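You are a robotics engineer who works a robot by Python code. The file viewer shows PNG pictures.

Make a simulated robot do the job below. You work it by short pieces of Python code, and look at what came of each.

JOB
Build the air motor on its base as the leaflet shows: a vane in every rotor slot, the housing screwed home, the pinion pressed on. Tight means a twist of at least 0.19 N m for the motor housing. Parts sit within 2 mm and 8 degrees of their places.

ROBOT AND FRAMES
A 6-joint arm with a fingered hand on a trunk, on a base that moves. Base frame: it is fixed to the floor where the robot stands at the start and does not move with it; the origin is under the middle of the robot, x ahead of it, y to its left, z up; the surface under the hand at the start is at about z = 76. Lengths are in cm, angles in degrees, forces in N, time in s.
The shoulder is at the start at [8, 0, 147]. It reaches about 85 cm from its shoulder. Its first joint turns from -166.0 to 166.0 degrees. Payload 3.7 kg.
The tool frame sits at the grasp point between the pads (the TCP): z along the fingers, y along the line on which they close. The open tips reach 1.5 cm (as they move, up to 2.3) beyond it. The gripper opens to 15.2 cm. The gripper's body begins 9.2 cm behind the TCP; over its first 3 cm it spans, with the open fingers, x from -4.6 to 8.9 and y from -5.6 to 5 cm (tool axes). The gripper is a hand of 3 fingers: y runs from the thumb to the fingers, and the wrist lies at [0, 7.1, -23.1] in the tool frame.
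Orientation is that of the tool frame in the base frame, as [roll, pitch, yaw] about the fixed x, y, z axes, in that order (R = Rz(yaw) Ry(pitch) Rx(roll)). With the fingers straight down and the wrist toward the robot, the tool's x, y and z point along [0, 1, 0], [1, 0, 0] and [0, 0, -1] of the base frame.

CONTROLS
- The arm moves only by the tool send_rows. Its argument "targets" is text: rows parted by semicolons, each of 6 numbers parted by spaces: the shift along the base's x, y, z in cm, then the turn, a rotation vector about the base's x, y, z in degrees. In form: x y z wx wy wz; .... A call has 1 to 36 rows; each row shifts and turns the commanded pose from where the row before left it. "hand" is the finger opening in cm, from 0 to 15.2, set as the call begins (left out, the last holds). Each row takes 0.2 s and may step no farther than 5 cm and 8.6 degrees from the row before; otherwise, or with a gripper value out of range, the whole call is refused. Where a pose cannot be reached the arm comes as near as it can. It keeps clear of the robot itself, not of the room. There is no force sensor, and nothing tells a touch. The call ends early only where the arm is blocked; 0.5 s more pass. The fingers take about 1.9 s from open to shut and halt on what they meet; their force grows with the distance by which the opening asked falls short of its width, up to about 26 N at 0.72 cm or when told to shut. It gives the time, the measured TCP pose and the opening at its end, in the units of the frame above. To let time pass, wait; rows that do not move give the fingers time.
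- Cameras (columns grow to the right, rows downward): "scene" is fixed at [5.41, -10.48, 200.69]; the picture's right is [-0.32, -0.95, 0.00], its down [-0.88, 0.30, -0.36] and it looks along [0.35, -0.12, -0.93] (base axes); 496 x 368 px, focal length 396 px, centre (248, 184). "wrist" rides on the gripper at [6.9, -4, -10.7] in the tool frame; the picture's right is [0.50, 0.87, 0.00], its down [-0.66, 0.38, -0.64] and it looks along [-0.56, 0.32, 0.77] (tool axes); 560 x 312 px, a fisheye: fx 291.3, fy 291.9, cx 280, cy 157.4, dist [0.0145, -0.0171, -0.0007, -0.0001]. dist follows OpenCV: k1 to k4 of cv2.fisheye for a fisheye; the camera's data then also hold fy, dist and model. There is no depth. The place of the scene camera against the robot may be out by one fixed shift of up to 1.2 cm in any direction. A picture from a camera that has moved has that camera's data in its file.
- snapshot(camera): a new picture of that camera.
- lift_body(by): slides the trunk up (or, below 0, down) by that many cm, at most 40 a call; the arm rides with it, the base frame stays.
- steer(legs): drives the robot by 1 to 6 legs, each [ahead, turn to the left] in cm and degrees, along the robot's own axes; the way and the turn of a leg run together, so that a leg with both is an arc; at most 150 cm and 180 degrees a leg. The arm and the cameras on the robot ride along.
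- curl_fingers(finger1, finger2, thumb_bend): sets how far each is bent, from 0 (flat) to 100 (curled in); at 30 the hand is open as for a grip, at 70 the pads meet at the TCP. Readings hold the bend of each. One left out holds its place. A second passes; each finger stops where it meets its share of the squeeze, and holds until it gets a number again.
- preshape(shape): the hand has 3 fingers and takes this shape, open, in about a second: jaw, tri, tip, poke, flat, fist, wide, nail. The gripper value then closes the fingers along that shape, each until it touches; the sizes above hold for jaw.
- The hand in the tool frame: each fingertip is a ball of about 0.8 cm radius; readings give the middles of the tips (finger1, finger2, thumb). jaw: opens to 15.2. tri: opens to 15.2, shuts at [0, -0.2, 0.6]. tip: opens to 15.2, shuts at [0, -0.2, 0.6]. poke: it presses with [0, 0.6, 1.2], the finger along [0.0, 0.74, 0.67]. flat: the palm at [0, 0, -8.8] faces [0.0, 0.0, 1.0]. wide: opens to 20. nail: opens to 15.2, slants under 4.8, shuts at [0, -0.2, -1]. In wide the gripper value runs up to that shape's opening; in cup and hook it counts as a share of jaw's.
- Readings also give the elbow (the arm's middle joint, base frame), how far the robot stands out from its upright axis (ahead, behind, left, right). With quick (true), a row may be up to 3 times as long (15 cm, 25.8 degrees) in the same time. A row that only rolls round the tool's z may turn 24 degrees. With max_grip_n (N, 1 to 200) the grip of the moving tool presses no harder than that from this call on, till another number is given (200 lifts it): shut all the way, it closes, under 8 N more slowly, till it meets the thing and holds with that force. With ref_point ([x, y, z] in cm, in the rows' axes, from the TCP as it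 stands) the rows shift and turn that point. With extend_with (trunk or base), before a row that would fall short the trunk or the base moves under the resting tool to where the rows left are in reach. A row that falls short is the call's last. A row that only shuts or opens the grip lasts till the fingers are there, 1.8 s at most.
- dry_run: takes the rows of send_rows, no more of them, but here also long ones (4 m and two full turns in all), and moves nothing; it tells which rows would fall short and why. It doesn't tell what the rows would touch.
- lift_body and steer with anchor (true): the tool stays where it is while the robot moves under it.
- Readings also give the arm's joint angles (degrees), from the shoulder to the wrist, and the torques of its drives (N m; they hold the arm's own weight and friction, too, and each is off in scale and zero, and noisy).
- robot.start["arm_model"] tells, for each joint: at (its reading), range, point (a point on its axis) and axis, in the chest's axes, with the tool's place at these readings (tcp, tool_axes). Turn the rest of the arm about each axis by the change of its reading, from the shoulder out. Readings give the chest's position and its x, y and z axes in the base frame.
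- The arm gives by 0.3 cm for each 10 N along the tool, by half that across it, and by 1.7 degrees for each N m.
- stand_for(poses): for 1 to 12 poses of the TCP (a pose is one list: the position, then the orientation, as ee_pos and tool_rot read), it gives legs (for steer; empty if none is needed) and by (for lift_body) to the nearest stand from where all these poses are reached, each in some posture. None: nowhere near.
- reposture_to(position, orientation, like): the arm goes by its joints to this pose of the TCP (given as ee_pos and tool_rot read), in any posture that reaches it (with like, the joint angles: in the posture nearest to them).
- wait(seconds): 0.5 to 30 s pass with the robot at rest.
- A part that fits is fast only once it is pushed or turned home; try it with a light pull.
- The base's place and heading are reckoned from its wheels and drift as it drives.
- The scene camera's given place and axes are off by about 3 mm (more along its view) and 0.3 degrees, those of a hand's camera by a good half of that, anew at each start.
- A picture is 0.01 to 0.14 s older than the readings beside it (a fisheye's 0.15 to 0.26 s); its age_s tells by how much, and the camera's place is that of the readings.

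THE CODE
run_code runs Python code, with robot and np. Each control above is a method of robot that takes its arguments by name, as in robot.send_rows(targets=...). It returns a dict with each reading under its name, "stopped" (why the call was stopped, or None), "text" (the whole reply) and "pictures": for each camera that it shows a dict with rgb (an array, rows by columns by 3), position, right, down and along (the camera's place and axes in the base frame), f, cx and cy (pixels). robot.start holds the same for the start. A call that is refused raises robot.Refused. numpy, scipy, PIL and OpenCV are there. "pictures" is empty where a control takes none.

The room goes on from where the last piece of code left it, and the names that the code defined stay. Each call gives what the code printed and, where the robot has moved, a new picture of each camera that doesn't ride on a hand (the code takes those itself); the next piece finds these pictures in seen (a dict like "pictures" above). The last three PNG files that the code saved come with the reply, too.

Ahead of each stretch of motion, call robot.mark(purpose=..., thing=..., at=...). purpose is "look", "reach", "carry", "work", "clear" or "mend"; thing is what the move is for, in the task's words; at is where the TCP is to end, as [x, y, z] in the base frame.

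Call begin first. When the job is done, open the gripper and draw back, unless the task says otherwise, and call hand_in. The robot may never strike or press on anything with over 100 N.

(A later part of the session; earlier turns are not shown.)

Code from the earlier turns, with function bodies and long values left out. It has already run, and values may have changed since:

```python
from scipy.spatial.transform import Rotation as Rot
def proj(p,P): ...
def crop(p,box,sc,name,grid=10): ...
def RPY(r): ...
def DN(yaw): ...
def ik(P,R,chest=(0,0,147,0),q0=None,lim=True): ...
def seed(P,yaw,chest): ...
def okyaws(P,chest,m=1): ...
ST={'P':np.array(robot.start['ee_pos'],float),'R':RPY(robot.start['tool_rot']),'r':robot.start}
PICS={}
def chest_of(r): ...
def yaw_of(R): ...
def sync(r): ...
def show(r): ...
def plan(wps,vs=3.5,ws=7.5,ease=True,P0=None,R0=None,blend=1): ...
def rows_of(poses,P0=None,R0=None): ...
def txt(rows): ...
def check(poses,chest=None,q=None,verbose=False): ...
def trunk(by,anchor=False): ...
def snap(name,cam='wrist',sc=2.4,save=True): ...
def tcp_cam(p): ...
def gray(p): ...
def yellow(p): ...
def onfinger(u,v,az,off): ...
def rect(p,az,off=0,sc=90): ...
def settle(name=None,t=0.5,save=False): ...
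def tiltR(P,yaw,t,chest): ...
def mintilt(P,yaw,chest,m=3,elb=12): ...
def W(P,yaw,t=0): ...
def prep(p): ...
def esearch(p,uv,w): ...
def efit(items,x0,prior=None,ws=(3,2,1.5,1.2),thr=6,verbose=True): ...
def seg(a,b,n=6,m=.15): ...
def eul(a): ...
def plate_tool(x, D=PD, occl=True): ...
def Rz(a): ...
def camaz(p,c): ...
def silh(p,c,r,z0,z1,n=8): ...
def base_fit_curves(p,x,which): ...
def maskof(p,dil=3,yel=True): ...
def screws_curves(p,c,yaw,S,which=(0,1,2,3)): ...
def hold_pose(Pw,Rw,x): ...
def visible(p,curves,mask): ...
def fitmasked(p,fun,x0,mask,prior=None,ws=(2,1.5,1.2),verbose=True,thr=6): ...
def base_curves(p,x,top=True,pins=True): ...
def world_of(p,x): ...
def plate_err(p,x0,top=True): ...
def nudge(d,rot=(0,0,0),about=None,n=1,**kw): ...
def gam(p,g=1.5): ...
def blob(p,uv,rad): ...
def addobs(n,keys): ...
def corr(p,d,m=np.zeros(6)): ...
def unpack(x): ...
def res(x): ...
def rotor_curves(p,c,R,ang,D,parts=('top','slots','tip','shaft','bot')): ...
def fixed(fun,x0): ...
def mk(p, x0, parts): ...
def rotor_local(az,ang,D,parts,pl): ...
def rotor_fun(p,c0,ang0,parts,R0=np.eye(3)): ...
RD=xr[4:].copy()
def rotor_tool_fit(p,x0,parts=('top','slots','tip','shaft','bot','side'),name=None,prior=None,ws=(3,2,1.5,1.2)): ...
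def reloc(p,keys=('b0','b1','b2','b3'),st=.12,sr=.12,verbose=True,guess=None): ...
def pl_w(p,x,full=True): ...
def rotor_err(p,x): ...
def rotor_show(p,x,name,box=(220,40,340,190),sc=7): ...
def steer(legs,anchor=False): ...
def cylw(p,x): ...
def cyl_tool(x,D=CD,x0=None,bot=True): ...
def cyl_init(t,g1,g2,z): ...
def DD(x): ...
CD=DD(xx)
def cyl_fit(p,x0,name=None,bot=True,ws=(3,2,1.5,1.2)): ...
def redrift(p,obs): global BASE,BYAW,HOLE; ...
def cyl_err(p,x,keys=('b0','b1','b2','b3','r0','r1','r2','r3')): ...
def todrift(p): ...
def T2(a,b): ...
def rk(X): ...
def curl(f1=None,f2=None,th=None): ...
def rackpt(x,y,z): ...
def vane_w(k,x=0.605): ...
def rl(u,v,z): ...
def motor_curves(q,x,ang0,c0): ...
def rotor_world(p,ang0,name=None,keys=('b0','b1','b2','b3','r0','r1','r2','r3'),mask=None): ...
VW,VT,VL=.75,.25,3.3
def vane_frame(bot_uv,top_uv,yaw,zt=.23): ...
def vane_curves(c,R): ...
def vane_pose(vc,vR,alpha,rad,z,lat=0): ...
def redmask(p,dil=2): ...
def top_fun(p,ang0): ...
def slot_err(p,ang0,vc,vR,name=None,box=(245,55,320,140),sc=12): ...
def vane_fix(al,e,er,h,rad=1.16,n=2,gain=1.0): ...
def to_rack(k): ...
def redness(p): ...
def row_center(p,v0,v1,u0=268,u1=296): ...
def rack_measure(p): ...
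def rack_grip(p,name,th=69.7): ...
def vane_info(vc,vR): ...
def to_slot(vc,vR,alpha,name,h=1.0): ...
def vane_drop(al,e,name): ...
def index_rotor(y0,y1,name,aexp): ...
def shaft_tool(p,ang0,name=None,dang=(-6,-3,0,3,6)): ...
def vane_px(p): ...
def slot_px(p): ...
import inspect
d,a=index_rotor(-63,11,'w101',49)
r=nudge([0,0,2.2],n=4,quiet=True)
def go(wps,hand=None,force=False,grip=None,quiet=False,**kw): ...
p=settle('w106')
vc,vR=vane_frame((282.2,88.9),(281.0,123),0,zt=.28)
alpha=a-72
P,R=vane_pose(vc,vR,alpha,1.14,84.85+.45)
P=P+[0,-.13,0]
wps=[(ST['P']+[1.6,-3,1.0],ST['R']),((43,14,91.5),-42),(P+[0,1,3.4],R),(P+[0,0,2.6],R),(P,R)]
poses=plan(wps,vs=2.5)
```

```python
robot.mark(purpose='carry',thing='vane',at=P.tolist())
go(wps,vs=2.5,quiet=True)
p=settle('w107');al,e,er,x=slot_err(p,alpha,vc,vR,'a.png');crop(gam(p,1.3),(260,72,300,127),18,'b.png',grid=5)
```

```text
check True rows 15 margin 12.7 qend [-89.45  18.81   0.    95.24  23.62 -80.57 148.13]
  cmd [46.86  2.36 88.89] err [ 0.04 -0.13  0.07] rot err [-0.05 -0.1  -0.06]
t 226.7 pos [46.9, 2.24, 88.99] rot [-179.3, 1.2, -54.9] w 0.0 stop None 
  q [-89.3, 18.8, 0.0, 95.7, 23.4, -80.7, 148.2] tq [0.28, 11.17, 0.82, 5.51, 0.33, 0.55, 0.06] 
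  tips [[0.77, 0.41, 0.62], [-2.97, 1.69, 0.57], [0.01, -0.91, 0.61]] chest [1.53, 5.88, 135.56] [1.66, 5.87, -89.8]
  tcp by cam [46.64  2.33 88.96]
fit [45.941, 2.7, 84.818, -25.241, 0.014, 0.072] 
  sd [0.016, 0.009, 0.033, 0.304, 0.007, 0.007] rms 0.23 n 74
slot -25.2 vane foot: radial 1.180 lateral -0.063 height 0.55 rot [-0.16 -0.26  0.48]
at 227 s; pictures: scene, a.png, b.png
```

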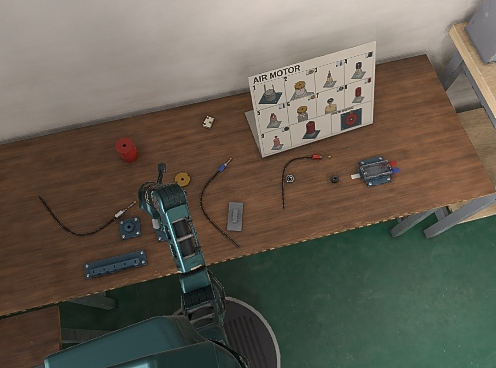

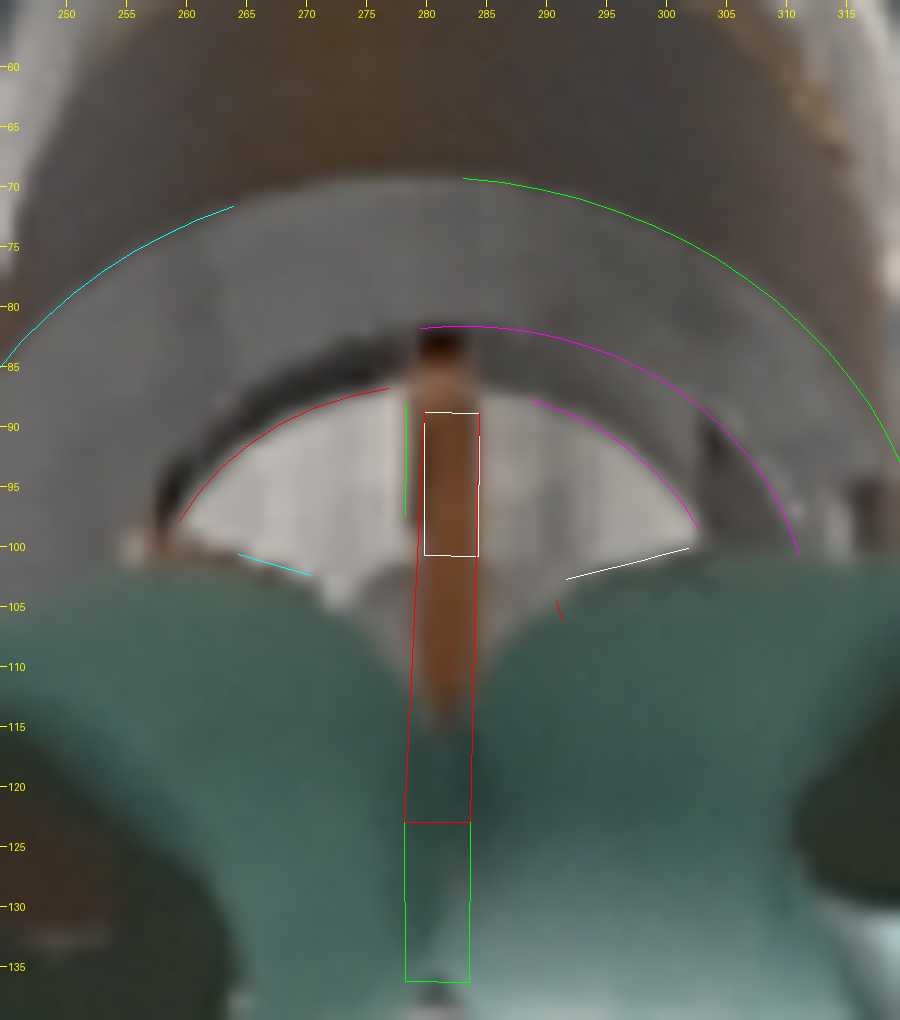

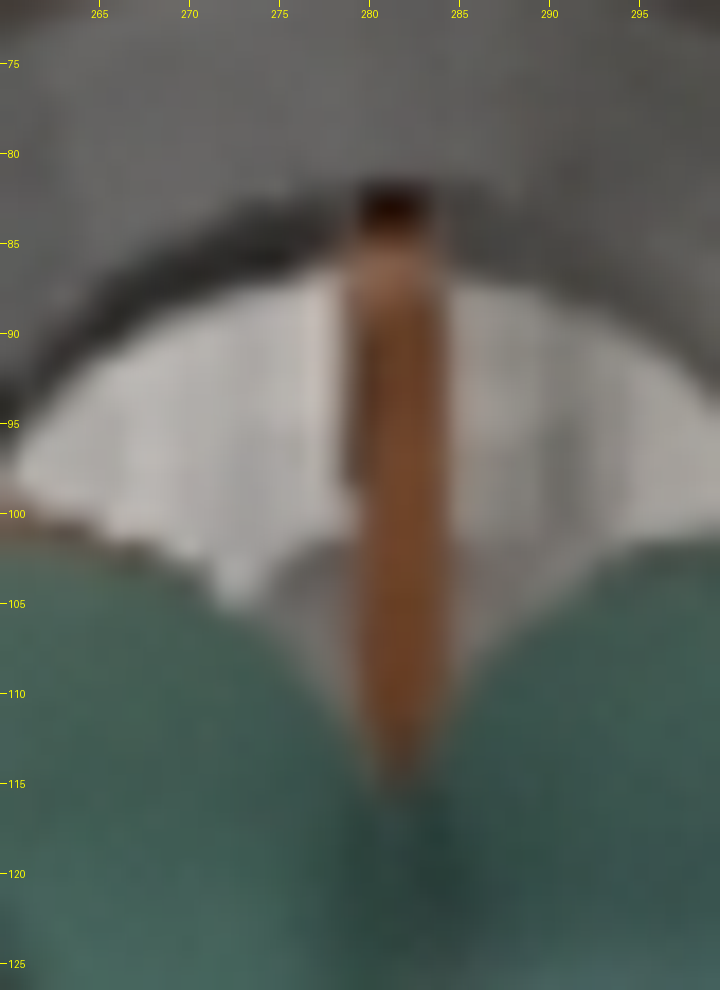

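```python
ks=list(PICS.keys());
for k in ks[-45:]:
    r=PICS[k]['r'];print(k,r['clock'],r['ee_pos'],r['tool_rot'][2],r.get('bend'))
```

```text
w46 113.6 [46.17, 2.89, 90.51] -47.1 [54.0, 54.0, 53.0]
w47 116.3 [38.39, 15.87, 83.46] -35.7 [57.0, 57.0, 57.0]
w48 118.8 [38.09, 16.12, 80.37] -35.7 [65.0, 56.0, 65.0]
w49 121.1 [37.87, 16.19, 80.41] -35.7 [68.0, 56.0, 70.0]
w50 122.7 [37.77, 16.19, 82.61] -35.7 [68.0, 56.0, 70.0]
w51 126.1 [46.95, 2.84, 89.4] -55.9 [68.0, 56.0, 70.0]
w52 127.3 [46.91, 2.63, 88.57] -54.6 [68.0, 56.0, 70.0]
w53 128.9 [46.99, 2.69, 87.91] -54.5 [68.0, 56.0, 70.0]
w54 130.2 [46.81, 2.8, 86.89] -54.5 [68.0, 56.0, 70.0]
w55 131.7 [46.84, 2.8, 86.86] -54.5 [64.0, 56.0, 64.0]
w56 133.1 [46.14, 2.89, 87.58] -61.8 [64.0, 63.0, 64.0]
w57 134.3 [46.39, 2.8, 87.49] -61.7 [69.0, 68.0, 68.0]
w58 136.2 [46.17, 2.76, 87.56] -25.9 [69.0, 69.0, 68.0]
w59 139.7 [46.2, 2.8, 87.54] 10.7 [62.0, 62.0, 62.0]
w60 144.4 [38.34, 19.46, 80.27] -35.4 [65.0, 56.0, 65.0]
w61 147.9 [38.05, 19.29, 82.76] -35.4 [70.0, 56.0, 69.0]
w62 151.4 [46.63, 2.29, 89.48] -53.5 [71.0, 56.0, 69.0]
w63 152.6 [46.85, 2.36, 88.66] -53.0 [71.0, 56.0, 69.0]
w64 153.6 [46.8, 2.15, 88.49] -53.0 [71.0, 56.0, 69.0]
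w65 155.4 [46.85, 2.34, 87.98] -53.0 [71.0, 56.0, 69.0]
w66 157.6 [46.71, 2.48, 86.82] -53.0 [66.0, 56.0, 64.0]
w67 164.9 [46.33, 2.73, 87.61] 10.7 [65.0, 64.0, 65.0]
w68 168.8 [38.43, 22.5, 80.41] -35.3 [65.0, 56.0, 65.0]
w69 172.2 [38.54, 22.46, 82.7] -35.3 [70.0, 56.0, 69.0]
w70 175.8 [46.89, 2.54, 89.06] -51.8 [70.0, 56.0, 69.0]
w71 176.9 [46.91, 2.52, 88.62] -51.8 [70.0, 56.0, 69.0]
w72 177.9 [46.82, 2.42, 88.06] -51.7 [70.0, 56.0, 69.0]
w73 180.3 [46.91, 2.38, 86.83] -51.8 [64.0, 56.0, 64.0]
w74 186.9 [46.32, 2.74, 87.59] 11.0 [65.0, 64.0, 65.0]
w75 191.4 [38.76, 25.7, 80.31] -35.3 [65.0, 56.0, 65.0]
w76 194.7 [38.78, 25.6, 82.69] -35.3 [70.0, 56.0, 70.0]
w77 198.4 [46.88, 2.49, 88.86] -53.5 [70.0, 56.0, 70.0]
w78 199.5 [47.0, 2.45, 88.59] -53.5 [70.0, 56.0, 70.0]
w79 200.4 [46.98, 2.42, 88.64] -53.5 [70.0, 56.0, 70.0]
w80 201.5 [46.95, 2.51, 88.49] -53.5 [70.0, 56.0, 70.0]
w81 202.8 [46.81, 2.5, 88.09] -53.5 [70.0, 56.0, 70.0]
w82 205.2 [46.88, 2.51, 86.95] -53.5 [65.0, 56.0, 64.0]
w100 205.7 [46.88, 2.5, 86.96] -53.5 [64.0, 56.0, 64.0]
w101 212.0 [46.13, 2.86, 87.54] 11.1 [65.0, 65.0, 65.0]
w102 212.0 [46.13, 2.86, 87.54] 11.1 [65.0, 65.0, 65.0]
w103 217.8 [38.94, 28.77, 80.45] -35.3 [65.0, 56.0, 65.0]
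w104 220.5 [38.97, 28.89, 80.44] -35.2 [70.0, 56.0, 70.0]
w105 221.4 [38.96, 28.95, 80.49] -35.2 [70.0, 56.0, 70.0]
w106 222.9 [39.0, 28.86, 83.41] -35.2 [70.0, 56.0, 70.0]
w107 226.7 [46.9, 2.24, 88.99] -54.9 [70.0, 56.0, 70.0]
at 227 s; pictures: none, as the robot has not moved
```

```python
from PIL import Image,ImageDraw
def mosaic(items,box,sc,name,cols=3,gain=1.3):
    ims=[]
    for k in items:
        p=PICS[k] if isinstance(k,str) else k
        im=np.clip(255*(p['rgb']/255.)**(1/gain),0,255).astype(np.uint8)
        I=Image.fromarray(im).crop(box).resize(((box[2]-box[0])*sc,(box[3]-box[1])*sc),Image.BICUBIC)
        ImageDraw.Draw(I).text((4,4),k if isinstance(k,str) else '',fill=(255,255,0));ims.append(I)
    w,h=ims[0].size;rows=(len(ims)+cols-1)//cols
    M=Image.new('RGB',(w*cols,h*rows))
    for i,I in enumerate(ims): M.paste(I,((i%cols)*w,(i//cols)*h))
    M.save(name)
mosaic(['w51','w62','w70','w77','w81','w107'],(250,70,315,120),7,'a.png')
mosaic(['w55','w56','w58','w59','w66','w67','w73','w74','w82','w100','w101'],(245,75,320,155),5,'b.png',cols=4)
```

```text
at 227 s; pictures: a.png, b.png
```

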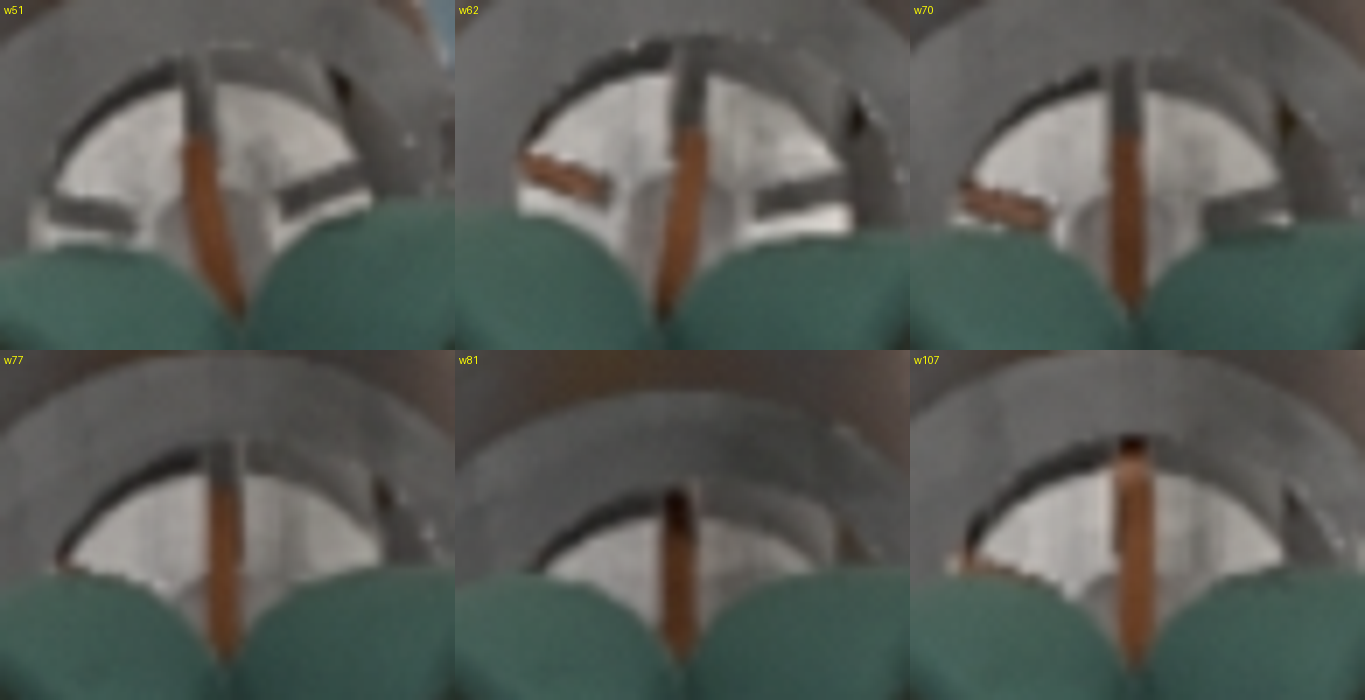

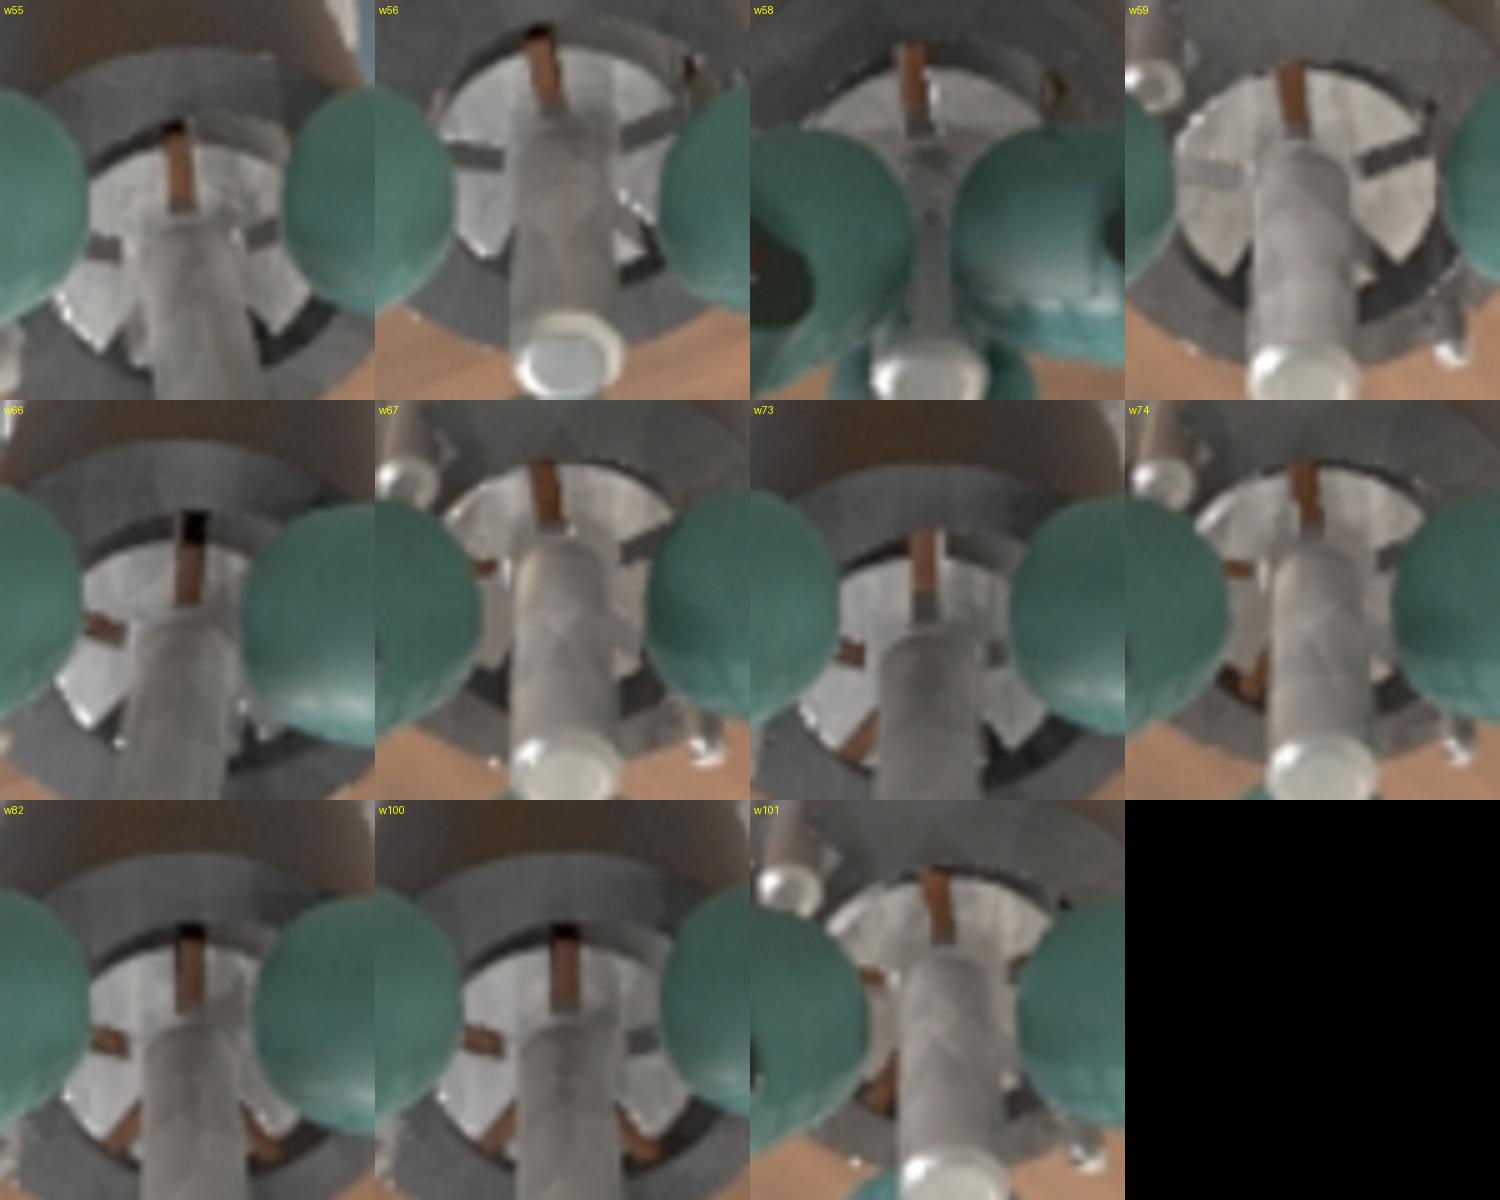

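```python
import cv2
def topview(p,c,ext=2.7,n=440,rings=(0.75,1.5,1.7),gain=1.3):
    # x up, y left
    s=np.linspace(ext,-ext,n);X,Y=np.meshgrid(s,s,indexing='ij')
    Pw=np.stack([c[0]+X,c[1]+Y,np.full_like(X,c[2])],-1).reshape(-1,3)
    uv=proj(p,Pw).reshape(n,n,2).astype(np.float32)
    im=np.clip(255*(p['rgb']/255.)**(1/gain),0,255).astype(np.uint8)
    out=cv2.remap(im,uv[...,0],uv[...,1],cv2.INTER_CUBIC)
    I=Image.fromarray(out);d=ImageDraw.Draw(I);k=(n-1)/(2*ext)
    for r in rings:
        for t in np.arange(0,360,4):
            d.point((n/2-.5-r*k*np.sin(np.radians(t)),n/2-.5-r*k*np.cos(np.radians(t))),fill=(255,255,0))
    return I
def tile(ims,name,cols=3):
    w,h=ims[0].size;rows=(len(ims)+cols-1)//cols;M=Image.new('RGB',(w*cols,h*rows))
    for i,I in enumerate(ims): M.paste(I,((i%cols)*w,(i//cols)*h))
    M.save(name)
ims=[]
for k,a0 in [('w59',49),('w67',49),('w73',-22),('w74',49),('w100',-23.5),('w101',47)]:
    d,aa=shaft_tool(PICS[k],a0);c=tcp_cam(PICS[k])[0]+d
    ims.append(topview(PICS[k],c))
tile(ims,'a.png');print(RD,CD)
ch=chest_of(ST['r'])
for dz in (0,6,12): print(dz,okyaws(np.array([46.1,2.1,88.9]),ch+[0,0,dz]),okyaws(np.array([46.1,2.1,86.8]),ch+[0,0,dz]))
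```

```text
rotor [46.12  2.67 84.94 46.43] rel. TCP [-0.06 -0.04 -2.56]
rotor [46.16  2.82 84.88 50.53] rel. TCP [ 0.04 -0.1  -2.66]
rotor [ 46.22   2.73  84.9  -21.53] rel. TCP [-0.68  0.3  -1.89]
rotor [46.22  2.59 85.   48.82] rel. TCP [ 0.   -0.21 -2.71]
rotor [ 46.25   2.73  84.94 -23.3 ] rel. TCP [-0.63  0.12 -1.93]
rotor [46.3   2.64 85.01 47.12] rel. TCP [ 0.01 -0.27 -2.58]
[1.41 0.62 0.16 0.5  3.39 3.3 ] {'R': 2.51, 'B': np.float64(1.683045399086494), 'e': np.float64(0.21366373705355599), 'H': np.float64(3.4708354450656014), 'ww': np.float64(0.3295388528722095), 'wr': np.float64(1.9200046038631275), 'nw': np.float64(0.2309331820647002), 'nr': np.float64(2.0846969730079534)}
Traceback (most recent call last):
  File "code116", line 24, in <module>
    for dz in (0,6,12): print(dz,okyaws(np.array([46.1,2.1,88.9]),ch+[0,0,dz]),okyaws(np.array([46.1,2.1,86.8]),ch+[0,0,dz]))
                                                                  ~~^~~~~~~~~
TypeError: can only concatenate tuple (not "list") to tuple
at 227 s; pictures: a.png
```

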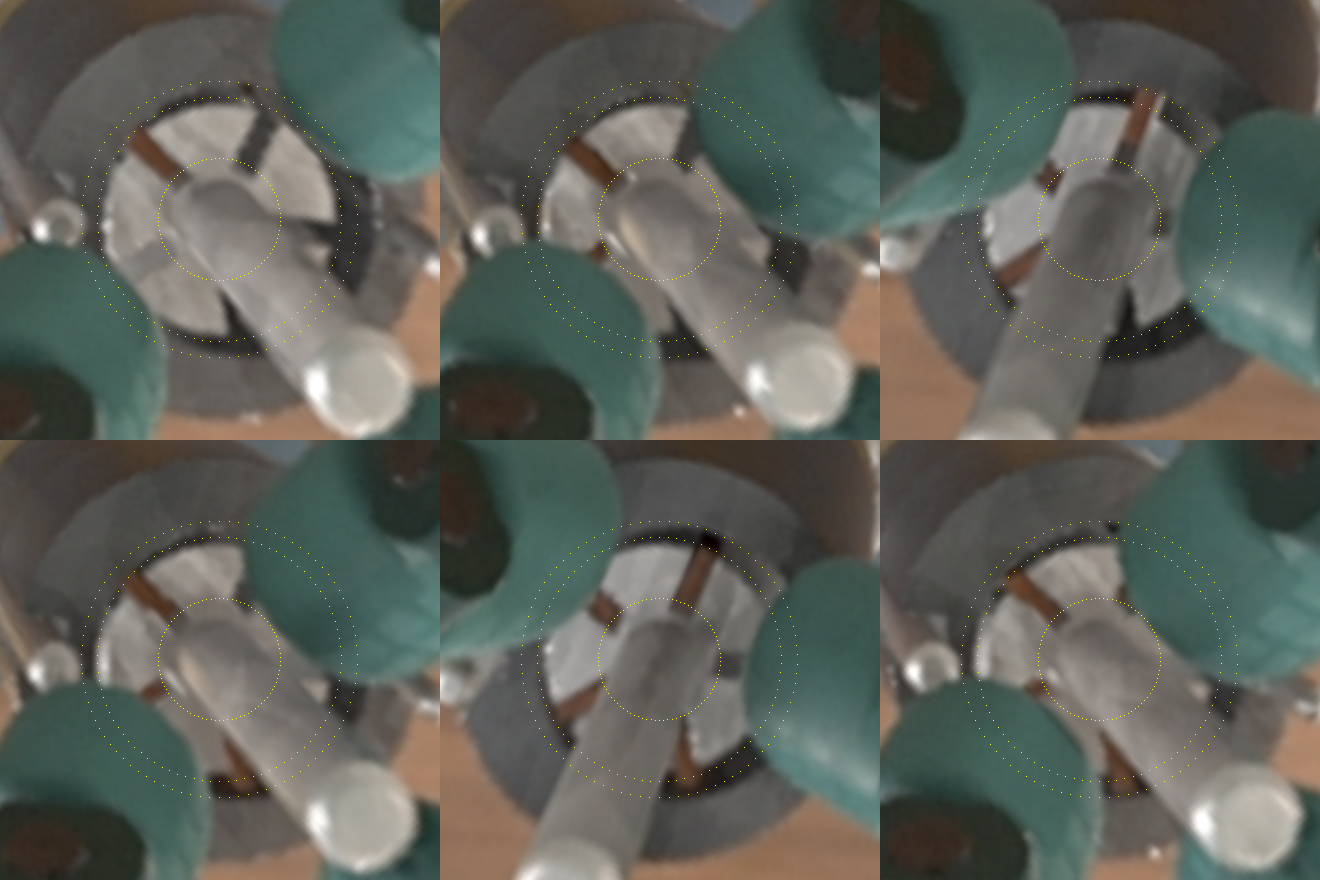

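```python
ch=chest_of(ST['r']);print(ch);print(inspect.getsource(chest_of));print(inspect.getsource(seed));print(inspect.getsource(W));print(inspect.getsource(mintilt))
def chz(z,ch=None):
    ch=chest_of(ST['r']) if ch is None else ch
    c=np.array(ch[0],float).copy();c[2]=z;return (c,ch[1])
for z in (132.6,135.6,140,144,148):
    print(z,[ (h,okyaws(np.array([46.1,2.1,h]),chz(z))) for h in (83,86.8,89,93,98)])
```

```text
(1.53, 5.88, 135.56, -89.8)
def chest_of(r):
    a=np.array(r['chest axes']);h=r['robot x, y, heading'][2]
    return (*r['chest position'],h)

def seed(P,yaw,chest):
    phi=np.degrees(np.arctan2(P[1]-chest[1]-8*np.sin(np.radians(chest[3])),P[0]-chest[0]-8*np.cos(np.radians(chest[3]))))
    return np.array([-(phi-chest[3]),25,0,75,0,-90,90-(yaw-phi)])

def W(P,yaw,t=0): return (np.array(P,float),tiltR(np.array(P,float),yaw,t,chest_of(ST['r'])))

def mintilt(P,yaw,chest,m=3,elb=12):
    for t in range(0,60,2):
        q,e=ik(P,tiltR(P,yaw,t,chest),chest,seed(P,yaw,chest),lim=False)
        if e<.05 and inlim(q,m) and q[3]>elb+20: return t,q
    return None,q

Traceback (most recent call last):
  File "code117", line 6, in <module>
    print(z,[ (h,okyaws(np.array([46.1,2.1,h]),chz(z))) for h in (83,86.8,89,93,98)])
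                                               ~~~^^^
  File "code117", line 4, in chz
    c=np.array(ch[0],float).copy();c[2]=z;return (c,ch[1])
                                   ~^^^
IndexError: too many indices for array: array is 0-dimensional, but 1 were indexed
at 227 s; pictures: none, as the robot has not moved
```

```python
def chz(z,ch=None):
    ch=chest_of(ST['r']) if ch is None else ch
    return (ch[0],ch[1],z,ch[3])
for z in (132.6,135.6,140,144,148):
    print(z,[ (h,okyaws(np.array([46.1,2.1,h]),chz(z))) for h in (83,86.8,89,93,98)])
```

```text
132.6 [(83, [(-70, 20), (170, 260)]), (86.8, [(-70, 10), (180, 260)]), (89, [(-70, 0), (190, 260)]), (93, [(-70, -10), (200, 260)]), (98, [(-70, -20), (210, 260)])]
135.6 [(83, [(-70, 30), (160, 260)]), (86.8, [(-70, 20), (170, 260)]), (89, [(-70, 10), (180, 260)]), (93, [(-70, 0), (190, 260)]), (98, [(-70, -10), (210, 260)])]
140 [(83, [(-70, 50), (140, 260)]), (86.8, [(-70, 40), (150, 260)]), (89, [(-70, 30), (170, 260)]), (93, [(-70, 10), (180, 260)]), (98, [(-70, 0), (190, 260)])]
144 [(83, [(-70, 20), (170, 270)]), (86.8, [(-70, 50), (140, 260)]), (89, [(-70, 80), (110, 260)]), (93, [(-70, 30), (170, 260)]), (98, [(-70, 10), (180, 260)])]
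148 [(83, [(-80, -10), (200, 270)]), (86.8, [(-70, 20), (170, 270)]), (89, [(-70, 30), (160, 260)]), (93, [(-70, 80), (110, 260)]), (98, [(-70, 20), (170, 260)])]
at 227 s; pictures: none, as the robot has not moved
```

```python
alpha=-97.2
P,R=vane_pose(vc,vR,alpha,1.14,84.85+.45);print(P,yaw_of(R),eul(R))
Ph=P+[0,0,8.5]
q,e_=ik(Ph,R,chest_of(ST['r']),seed(Ph,yaw_of(R)%360,chest_of(ST['r'])),lim=False);print(q,e_)
q2,e_=ik(P,R,chest_of(ST['r']),q,lim=False);print(q2,e_)
robot.mark(purpose='mend',thing='vane',at=P.tolist())
go([(ST['P']+[0,0,8.5],ST['R'])],vs=3,quiet=True)
r=robot.reposture_to(position=Ph.tolist(),orientation=[float(v) for v in eul(R)],like=[float(v) for v in q]);print(r['text'])
ST['r']=r;ST['P'],ST['R']=Ph.copy(),R.copy()
p=snap('w108');crop(gam(p,1.3),(230,20,330,145),8,'a.png',grid=5)
```

```text
[46.08  2.03 88.89] -127.20261147037434 [[[ 1.   -0.   -0.01]
  [ 0.    1.    0.01]
  [ 0.01 -0.01  1.  ]]

 [[ 1.   -0.    0.01]
  [ 0.    1.    0.01]
  [-0.01 -0.01  1.  ]]

 [[ 1.    0.02 -0.  ]
  [-0.02  1.    0.  ]
  [ 0.   -0.    1.  ]]]
[-101.75   24.05    0.    106.98  -29.11  -99.51 -143.43] 0.00037442007854348046
[-101.75   18.01    0.     96.5   -28.79  -85.03 -135.46] 4.82705822975856e-05
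check True rows 4 margin 17.3 qend [-89.45  24.74   0.   105.73  23.4  -95.64 154.66]
  cmd [46.86  2.36 97.39] err [-0.01 -0.01  0.33] rot err [-0.17  0.07 -0.15]
Traceback (most recent call last):
  File "code119", line 8, in <module>
    r=robot.reposture_to(position=Ph.tolist(),orientation=[float(v) for v in eul(R)],like=[float(v) for v in q]);print(r['text'])
                                                           ~~~~~^^^
TypeError: only length-1 arrays can be converted to Python scalars
at 228 s; pictures: scene
```

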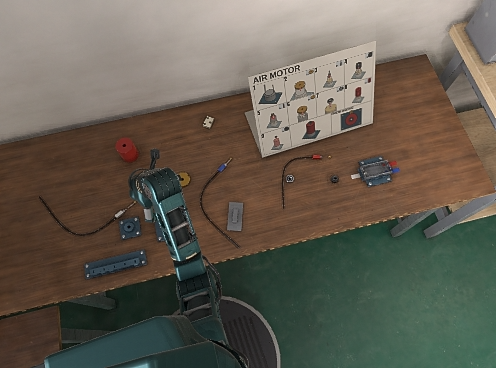

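```python
def rpy(R): return [float(v) for v in Rot.from_matrix(R).as_euler('xyz',degrees=True)]
print(rpy(R),np.abs(RPY(rpy(R))-R).max())
r=robot.reposture_to(position=Ph.tolist(),orientation=rpy(R),like=[float(v) for v in q]);print(r['text'])
ST['r']=r;ST['P'],ST['R']=Ph.copy(),R.copy()
print(robot.dry_run(targets='0 0 0 0 0 0')['text'])
p=snap('w108');crop(gam(p,1.3),(230,20,330,145),8,'a.png',grid=5)
```

```text
[-179.34815787367643, 1.4977225232062281, -127.20261147037434] 3.1051550219984847e-16
Traceback (most recent call last):
  File "code120", line 3, in <module>
    r=robot.reposture_to(position=Ph.tolist(),orientation=rpy(R),like=[float(v) for v in q]);print(r['text'])
Refused: it found no way there; nothing moved
at 228 s; pictures: scene
```

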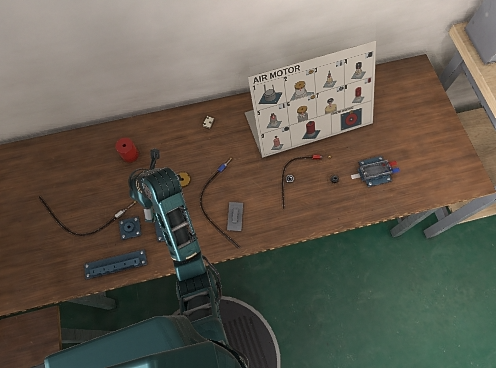

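```python
ch=chest_of(ST['r'])
for z in (93,95,97):
    print(z,[(y,mintilt(np.array([46.5,2.2,z]),y,ch,m=4)[0]) for y in range(-40,241,20)])
def roll_path(P0,P1,y0,y1,R1,tmax,ya,yb,zmid=None,step=8):
    wps=[]
    ys=np.linspace(y0,y1,int(abs(y1-y0)/step)+1)[1:]
    for y in ys:
        f=(y-y0)/(y1-y0);P=P0+(P1-P0)*f
        g=np.clip((y-ya)/(yb-ya),0,1);t=tmax*np.sin(np.pi*g)
        wps.append(W(P,y,t))
    wps[-1]=(P1,R1);return wps
wps=roll_path(ST['P'].copy(),P+[0,0,4.0],-54.7,232.8,R,42,-45,232)
poses=plan(wps,ws=8.3,vs=3);check(poses)
print(len(poses))
```

```text
93 [(-40, 0), (-20, 0), (0, 4), (20, 24), (40, 38), (60, 48), (80, 52), (100, 52), (120, 50), (140, 44), (160, 34), (180, 16), (200, 0), (220, 0), (240, 0)]
95 [(-40, 0), (-20, 0), (0, 10), (20, 28), (40, 42), (60, 50), (80, 54), (100, 56), (120, 52), (140, 48), (160, 38), (180, 20), (200, 0), (220, 0), (240, 0)]
97 [(-40, 0), (-20, 0), (0, 14), (20, 32), (40, 46), (60, 54), (80, 58), (100, 58), (120, 56), (140, 50), (160, 40), (180, 26), (200, 6), (220, 0), (240, 0)]
  row 12 [46.62  2.26 96.03] e0.00 [ -85.36   17.06    0.    110.72   41.32 -116.35   65.5 ]
  row 13 [46.6   2.25 95.9 ] e0.00 [ -86.08   16.67    0.    111.22   38.07 -118.65   57.41]
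  row 14 [46.58  2.24 95.78] e0.00 [ -87.01   16.31    0.    111.73   34.06 -120.73   49.23]
  row 15 [46.56  2.24 95.66] e0.00 [ -88.11   15.98    0.    112.22   29.34 -122.53   40.94]
  row 16 [46.53  2.23 95.53] e0.00 [ -89.38   15.68    0.    112.66   24.   -124.     32.56]
  row 17 [46.51  2.22 95.4 ] e0.00 [ -90.8    15.42    0.    113.     18.15 -125.12   24.09]
  row 18 [46.49  2.21 95.28] e0.00 [ -92.33   15.21    0.    113.22   11.91 -125.87   15.58]
  row 19 [46.47  2.2  95.15] e0.00 [ -93.93   15.05    0.    113.28    5.44 -126.23    7.04]
  row 20 [46.45  2.19 95.02] e0.00 [ -95.56   14.95    0.    113.19   -1.14 -126.21   -1.47]
  row 21 [46.42  2.18 94.89] e0.00 [ -97.19   14.91    0.    112.92   -7.65 -125.8    -9.93]
  row 22 [46.4   2.17 94.77] e0.00 [ -98.77   14.93    0.    112.48  -13.95 -125.02  -18.3 ]
  row 23 [46.38  2.16 94.64] e0.00 [-100.25   14.99    0.    111.91  -19.92 -123.89  -26.57]
  row 24 [46.36  2.15 94.51] e0.00 [-101.62   15.1     0.    111.23  -25.43 -122.42  -34.71]
  row 25 [46.34  2.14 94.39] e0.00 [-102.83   15.25    0.    110.47  -30.38 -120.63  -42.73]
  row 26 [46.31  2.13 94.26] e0.00 [-103.87   15.44    0.    109.67  -34.7  -118.57  -50.63]
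  row 27 [46.29  2.12 94.14] e0.00 [-104.72   15.64    0.    108.87  -38.32 -116.26  -58.43]
check False rows 38 margin -11.2 qend [-101.75   20.38    0.    102.03  -28.69  -91.96 -139.25]
38
at 228 s; pictures: none, as the robot has not moved
```

```python
wps=roll_path(ST['P'].copy(),P+[0,0,6.0],-54.7,232.8,R,60,-40,228)
wps+= [(P+[0,0,2.6],R),(P+[0,0,0.4],R)]
poses=plan(wps,ws=8.3,vs=2.5);ok=check(poses)
print(min((Pp+Rp@np.array([6.9,-4,-10.7]))[2] for Pp,Rp in poses))
d=robot.dry_run(targets=txt(rows_of(poses[:36])));print(d['text'])
if ok and 'every row' in d['text']:
    robot.mark(purpose='mend',thing='vane',at=P.tolist())
    go(wps,ws=8.3,vs=2.5,quiet=True)
    p=settle('w108');crop(gam(p,1.3),(240,40,325,140),10,'b.png',grid=5)
```

```text
check True rows 42 margin 8.5 qend [-101.75   18.19    0.     97.12  -28.76  -85.74 -135.84]
96.09723536671004
every row is in reach
fingertips at the last pose, as now bent (base frame): [[45.5, 2.0, 94.4], [48.0, 4.9, 95.0], [46.8, 1.2, 94.7]]
check True rows 42 margin 8.5 qend [-101.75   18.19    0.     97.12  -28.76  -85.74 -135.84]
  cmd [46.08  2.03 89.29] err [ 0.05 -0.03  0.18] rot err [-0.03 -0.04 -0.2 ]
t 237.7 pos [46.13, 2.0, 89.48] rot [-179.3, 1.5, -127.4] w 0.0 stop None 
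  q [-101.5, 18.4, 0.0, 97.2, -28.9, -86.0, -136.0] tq [0.21, 10.97, 0.76, 5.35, -0.39, 0.49, 0.07] 
  tips [[0.71, 0.47, 0.59], [-2.97, 1.69, 0.57], [0.01, -0.91, 0.61]] chest [1.53, 5.87, 135.56] [1.66, 5.87, -89.8]
  tcp by cam [46.14  1.91 89.43]
at 238 s; pictures: scene, b.png
```

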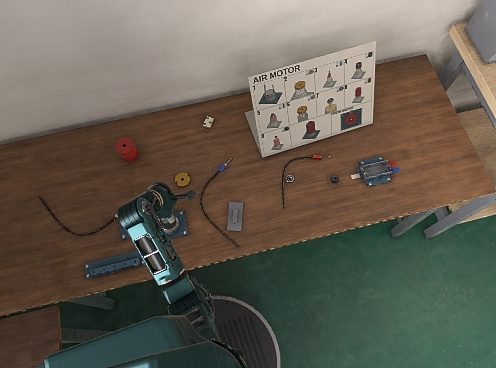

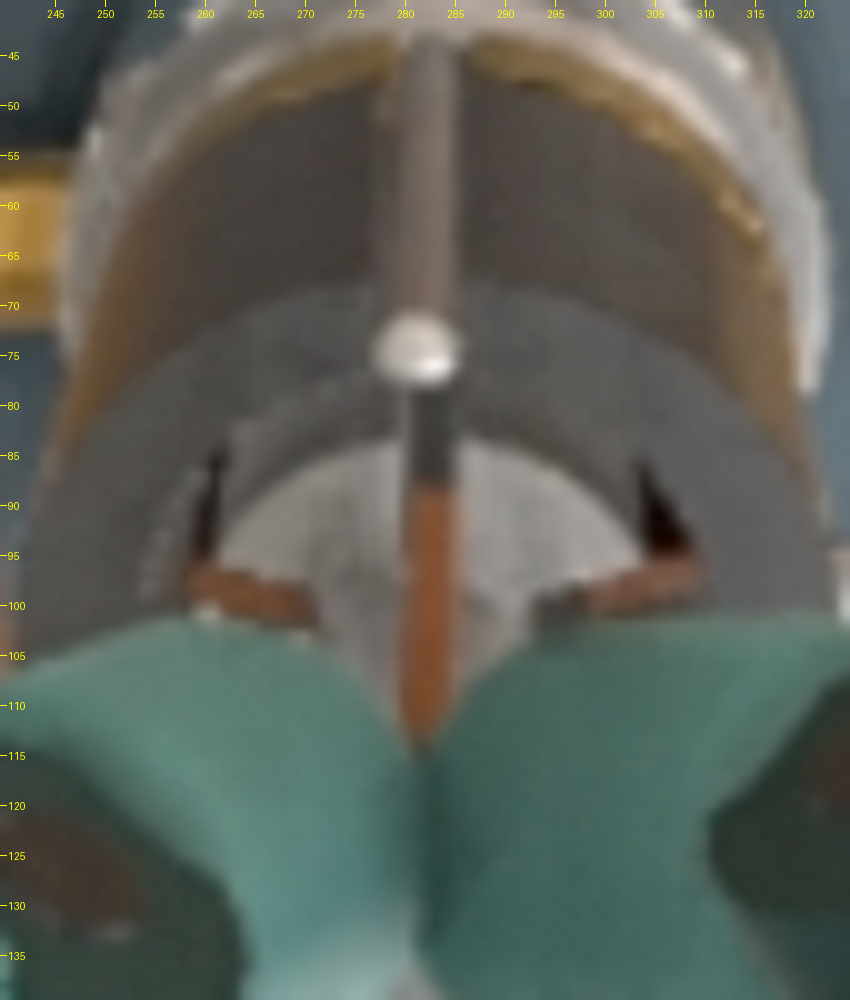

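```python
vane_px(p)
u0=row_center(p,90,95);u1=row_center(p,104,110)
ut=u0+(u1-u0)*(123-92)/14.5;print(ut)
vc,vR=vane_frame((u0+.15,88.2),(281.1,123),0,zt=.28);print(vc)
al,e,er,x=slot_err(p,alpha,vc,vR,'a.png')
```

```text
u at 92: 283.0, at 106.5: 282.3, end v 88.5
281.5201068842488
[ 0.49 -0.11  3.59]
fit [46.228, 2.711, 84.857, -97.199, 0.004, 0.07] 
  sd [0.01, 0.018, 0.036, 0.627, 0.012, 0.008] rms 0.28 n 64
slot -97.2 vane foot: radial 1.230 lateral -0.054 height 0.97 rot [-0.73 -0.92 -0.13]
at 238 s; pictures: a.png
```

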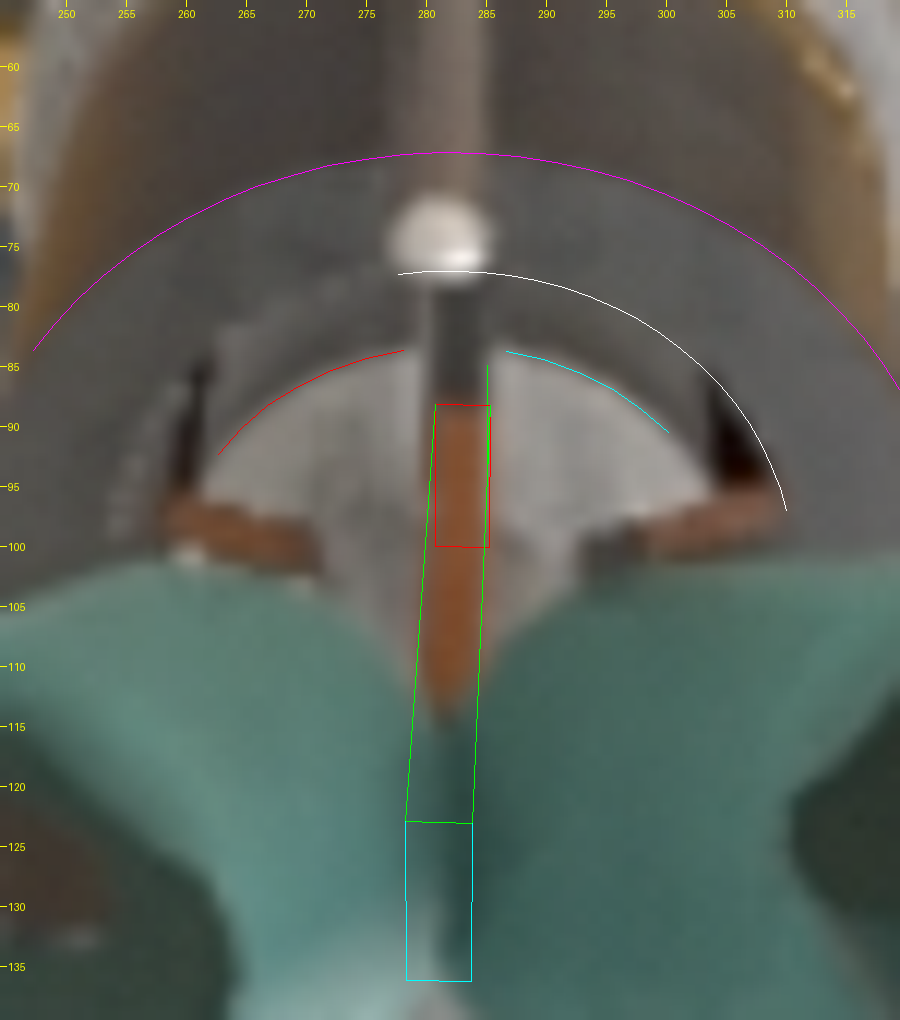

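```python
robot.mark(purpose='carry',thing='vane',at=[46.15,2.1,86.9])
nudge(Rz(al)@[1.15-e[0],0.015-e[1],0.3-e[2]],n=2,quiet=True)
p=settle('w109');al,e,er,x=slot_err(p,al,vc,vR,'a.png');crop(gam(p,1.3),(260,72,300,127),18,'b.png',grid=5)
```

```text
check True rows 2 margin 29.9 qend [-101.84   18.03    0.     95.85  -28.86  -84.52 -135.08]
  cmd [46.16  2.1  88.62] err [-0.01 -0.14  0.17] rot err [-0.03 -0.04 -0.3 ]
t 239.0 pos [46.16, 1.96, 88.78] rot [-179.3, 1.5, -127.4] w 0.0 stop None 
  q [-101.6, 18.2, 0.0, 95.9, -29.0, -84.7, -135.1] tq [0.32, 10.92, 0.86, 5.14, -0.37, 0.53, 0.07] 
  tips [[0.71, 0.47, 0.59], [-2.97, 1.69, 0.57], [0.01, -0.91, 0.61]] chest [1.53, 5.87, 135.56] [1.66, 5.87, -89.8]
  tcp by cam [46.19  2.14 88.77]
fit [46.222, 2.895, 84.829, -96.518, -0.004, 0.075] 
  sd [0.013, 0.03, 0.058, 0.758, 0.017, 0.013] rms 0.38 n 62
slot -96.5 vane foot: radial 1.173 lateral -0.024 height 0.34 rot [-0.76 -0.85 -0.89]
at 239 s; pictures: scene, a.png, b.png
```

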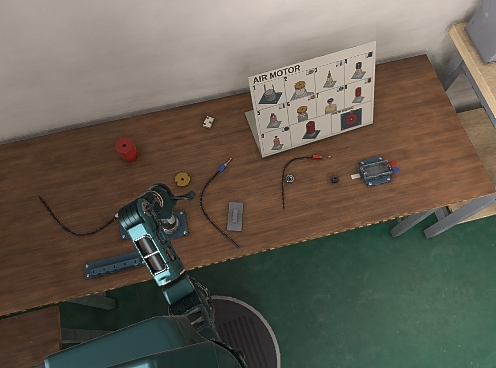

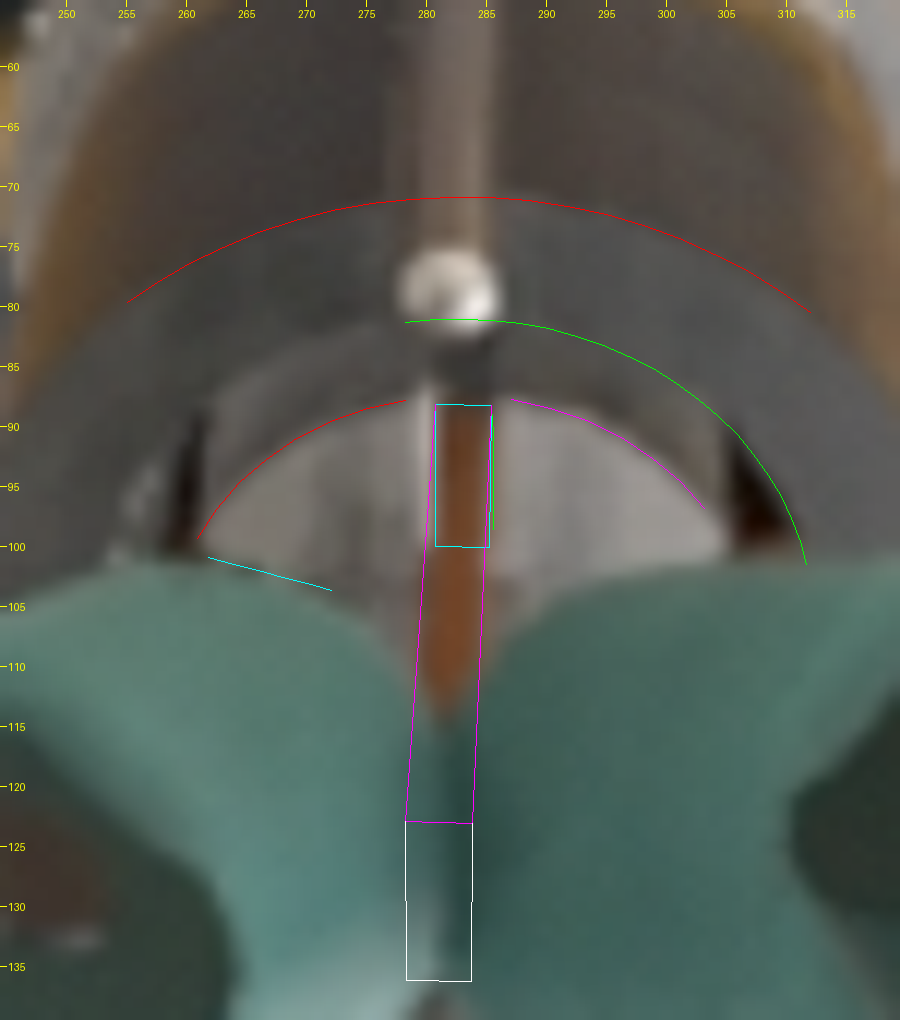

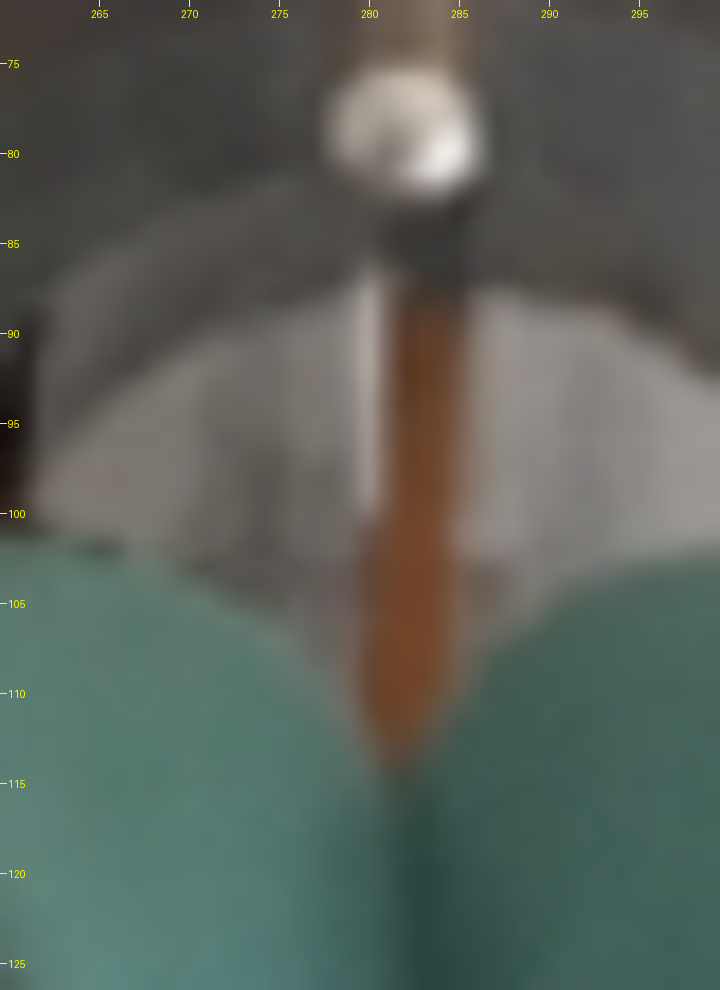

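```python
nudge(Rz(al)@[0,0.015,-.7],n=4,quiet=True)
p=settle('w110');al,e,er,x=slot_err(p,al,vc,vR);crop(gam(p,1.3),(260,72,300,127),18,'b.png',grid=5)
```

```text
check True rows 4 margin 30.8 qend [-101.83   17.74    0.     94.72  -28.93  -83.28 -134.39]
  cmd [46.17  2.1  87.92] err [-0.03 -0.08  0.  ] rot err [-0.03 -0.04 -0.3 ]
t 240.5 pos [46.14, 2.03, 87.92] rot [-179.3, 1.5, -127.4] w 0.0 stop None 
  q [-101.5, 17.7, 0.0, 94.7, -29.0, -83.3, -134.4] tq [0.34, 11.15, 0.76, 5.31, -0.38, 0.49, 0.07] 
  tips [[0.71, 0.47, 0.59], [-2.97, 1.69, 0.57], [0.01, -0.91, 0.61]] chest [1.54, 5.87, 135.56] [1.66, 5.87, -89.8]
  tcp by cam [46.07  2.07 87.9 ]
fit [46.144, 2.885, 84.827, -96.853, 0.024, 0.046] 
  sd [0.02, 0.033, 0.06, 5.216, 0.025, 0.014] rms 0.37 n 40
slot -96.9 vane foot: radial 1.235 lateral -0.052 height -0.52 rot [-0.76 -0.84 -0.48]
at 241 s; pictures: scene, b.png
```

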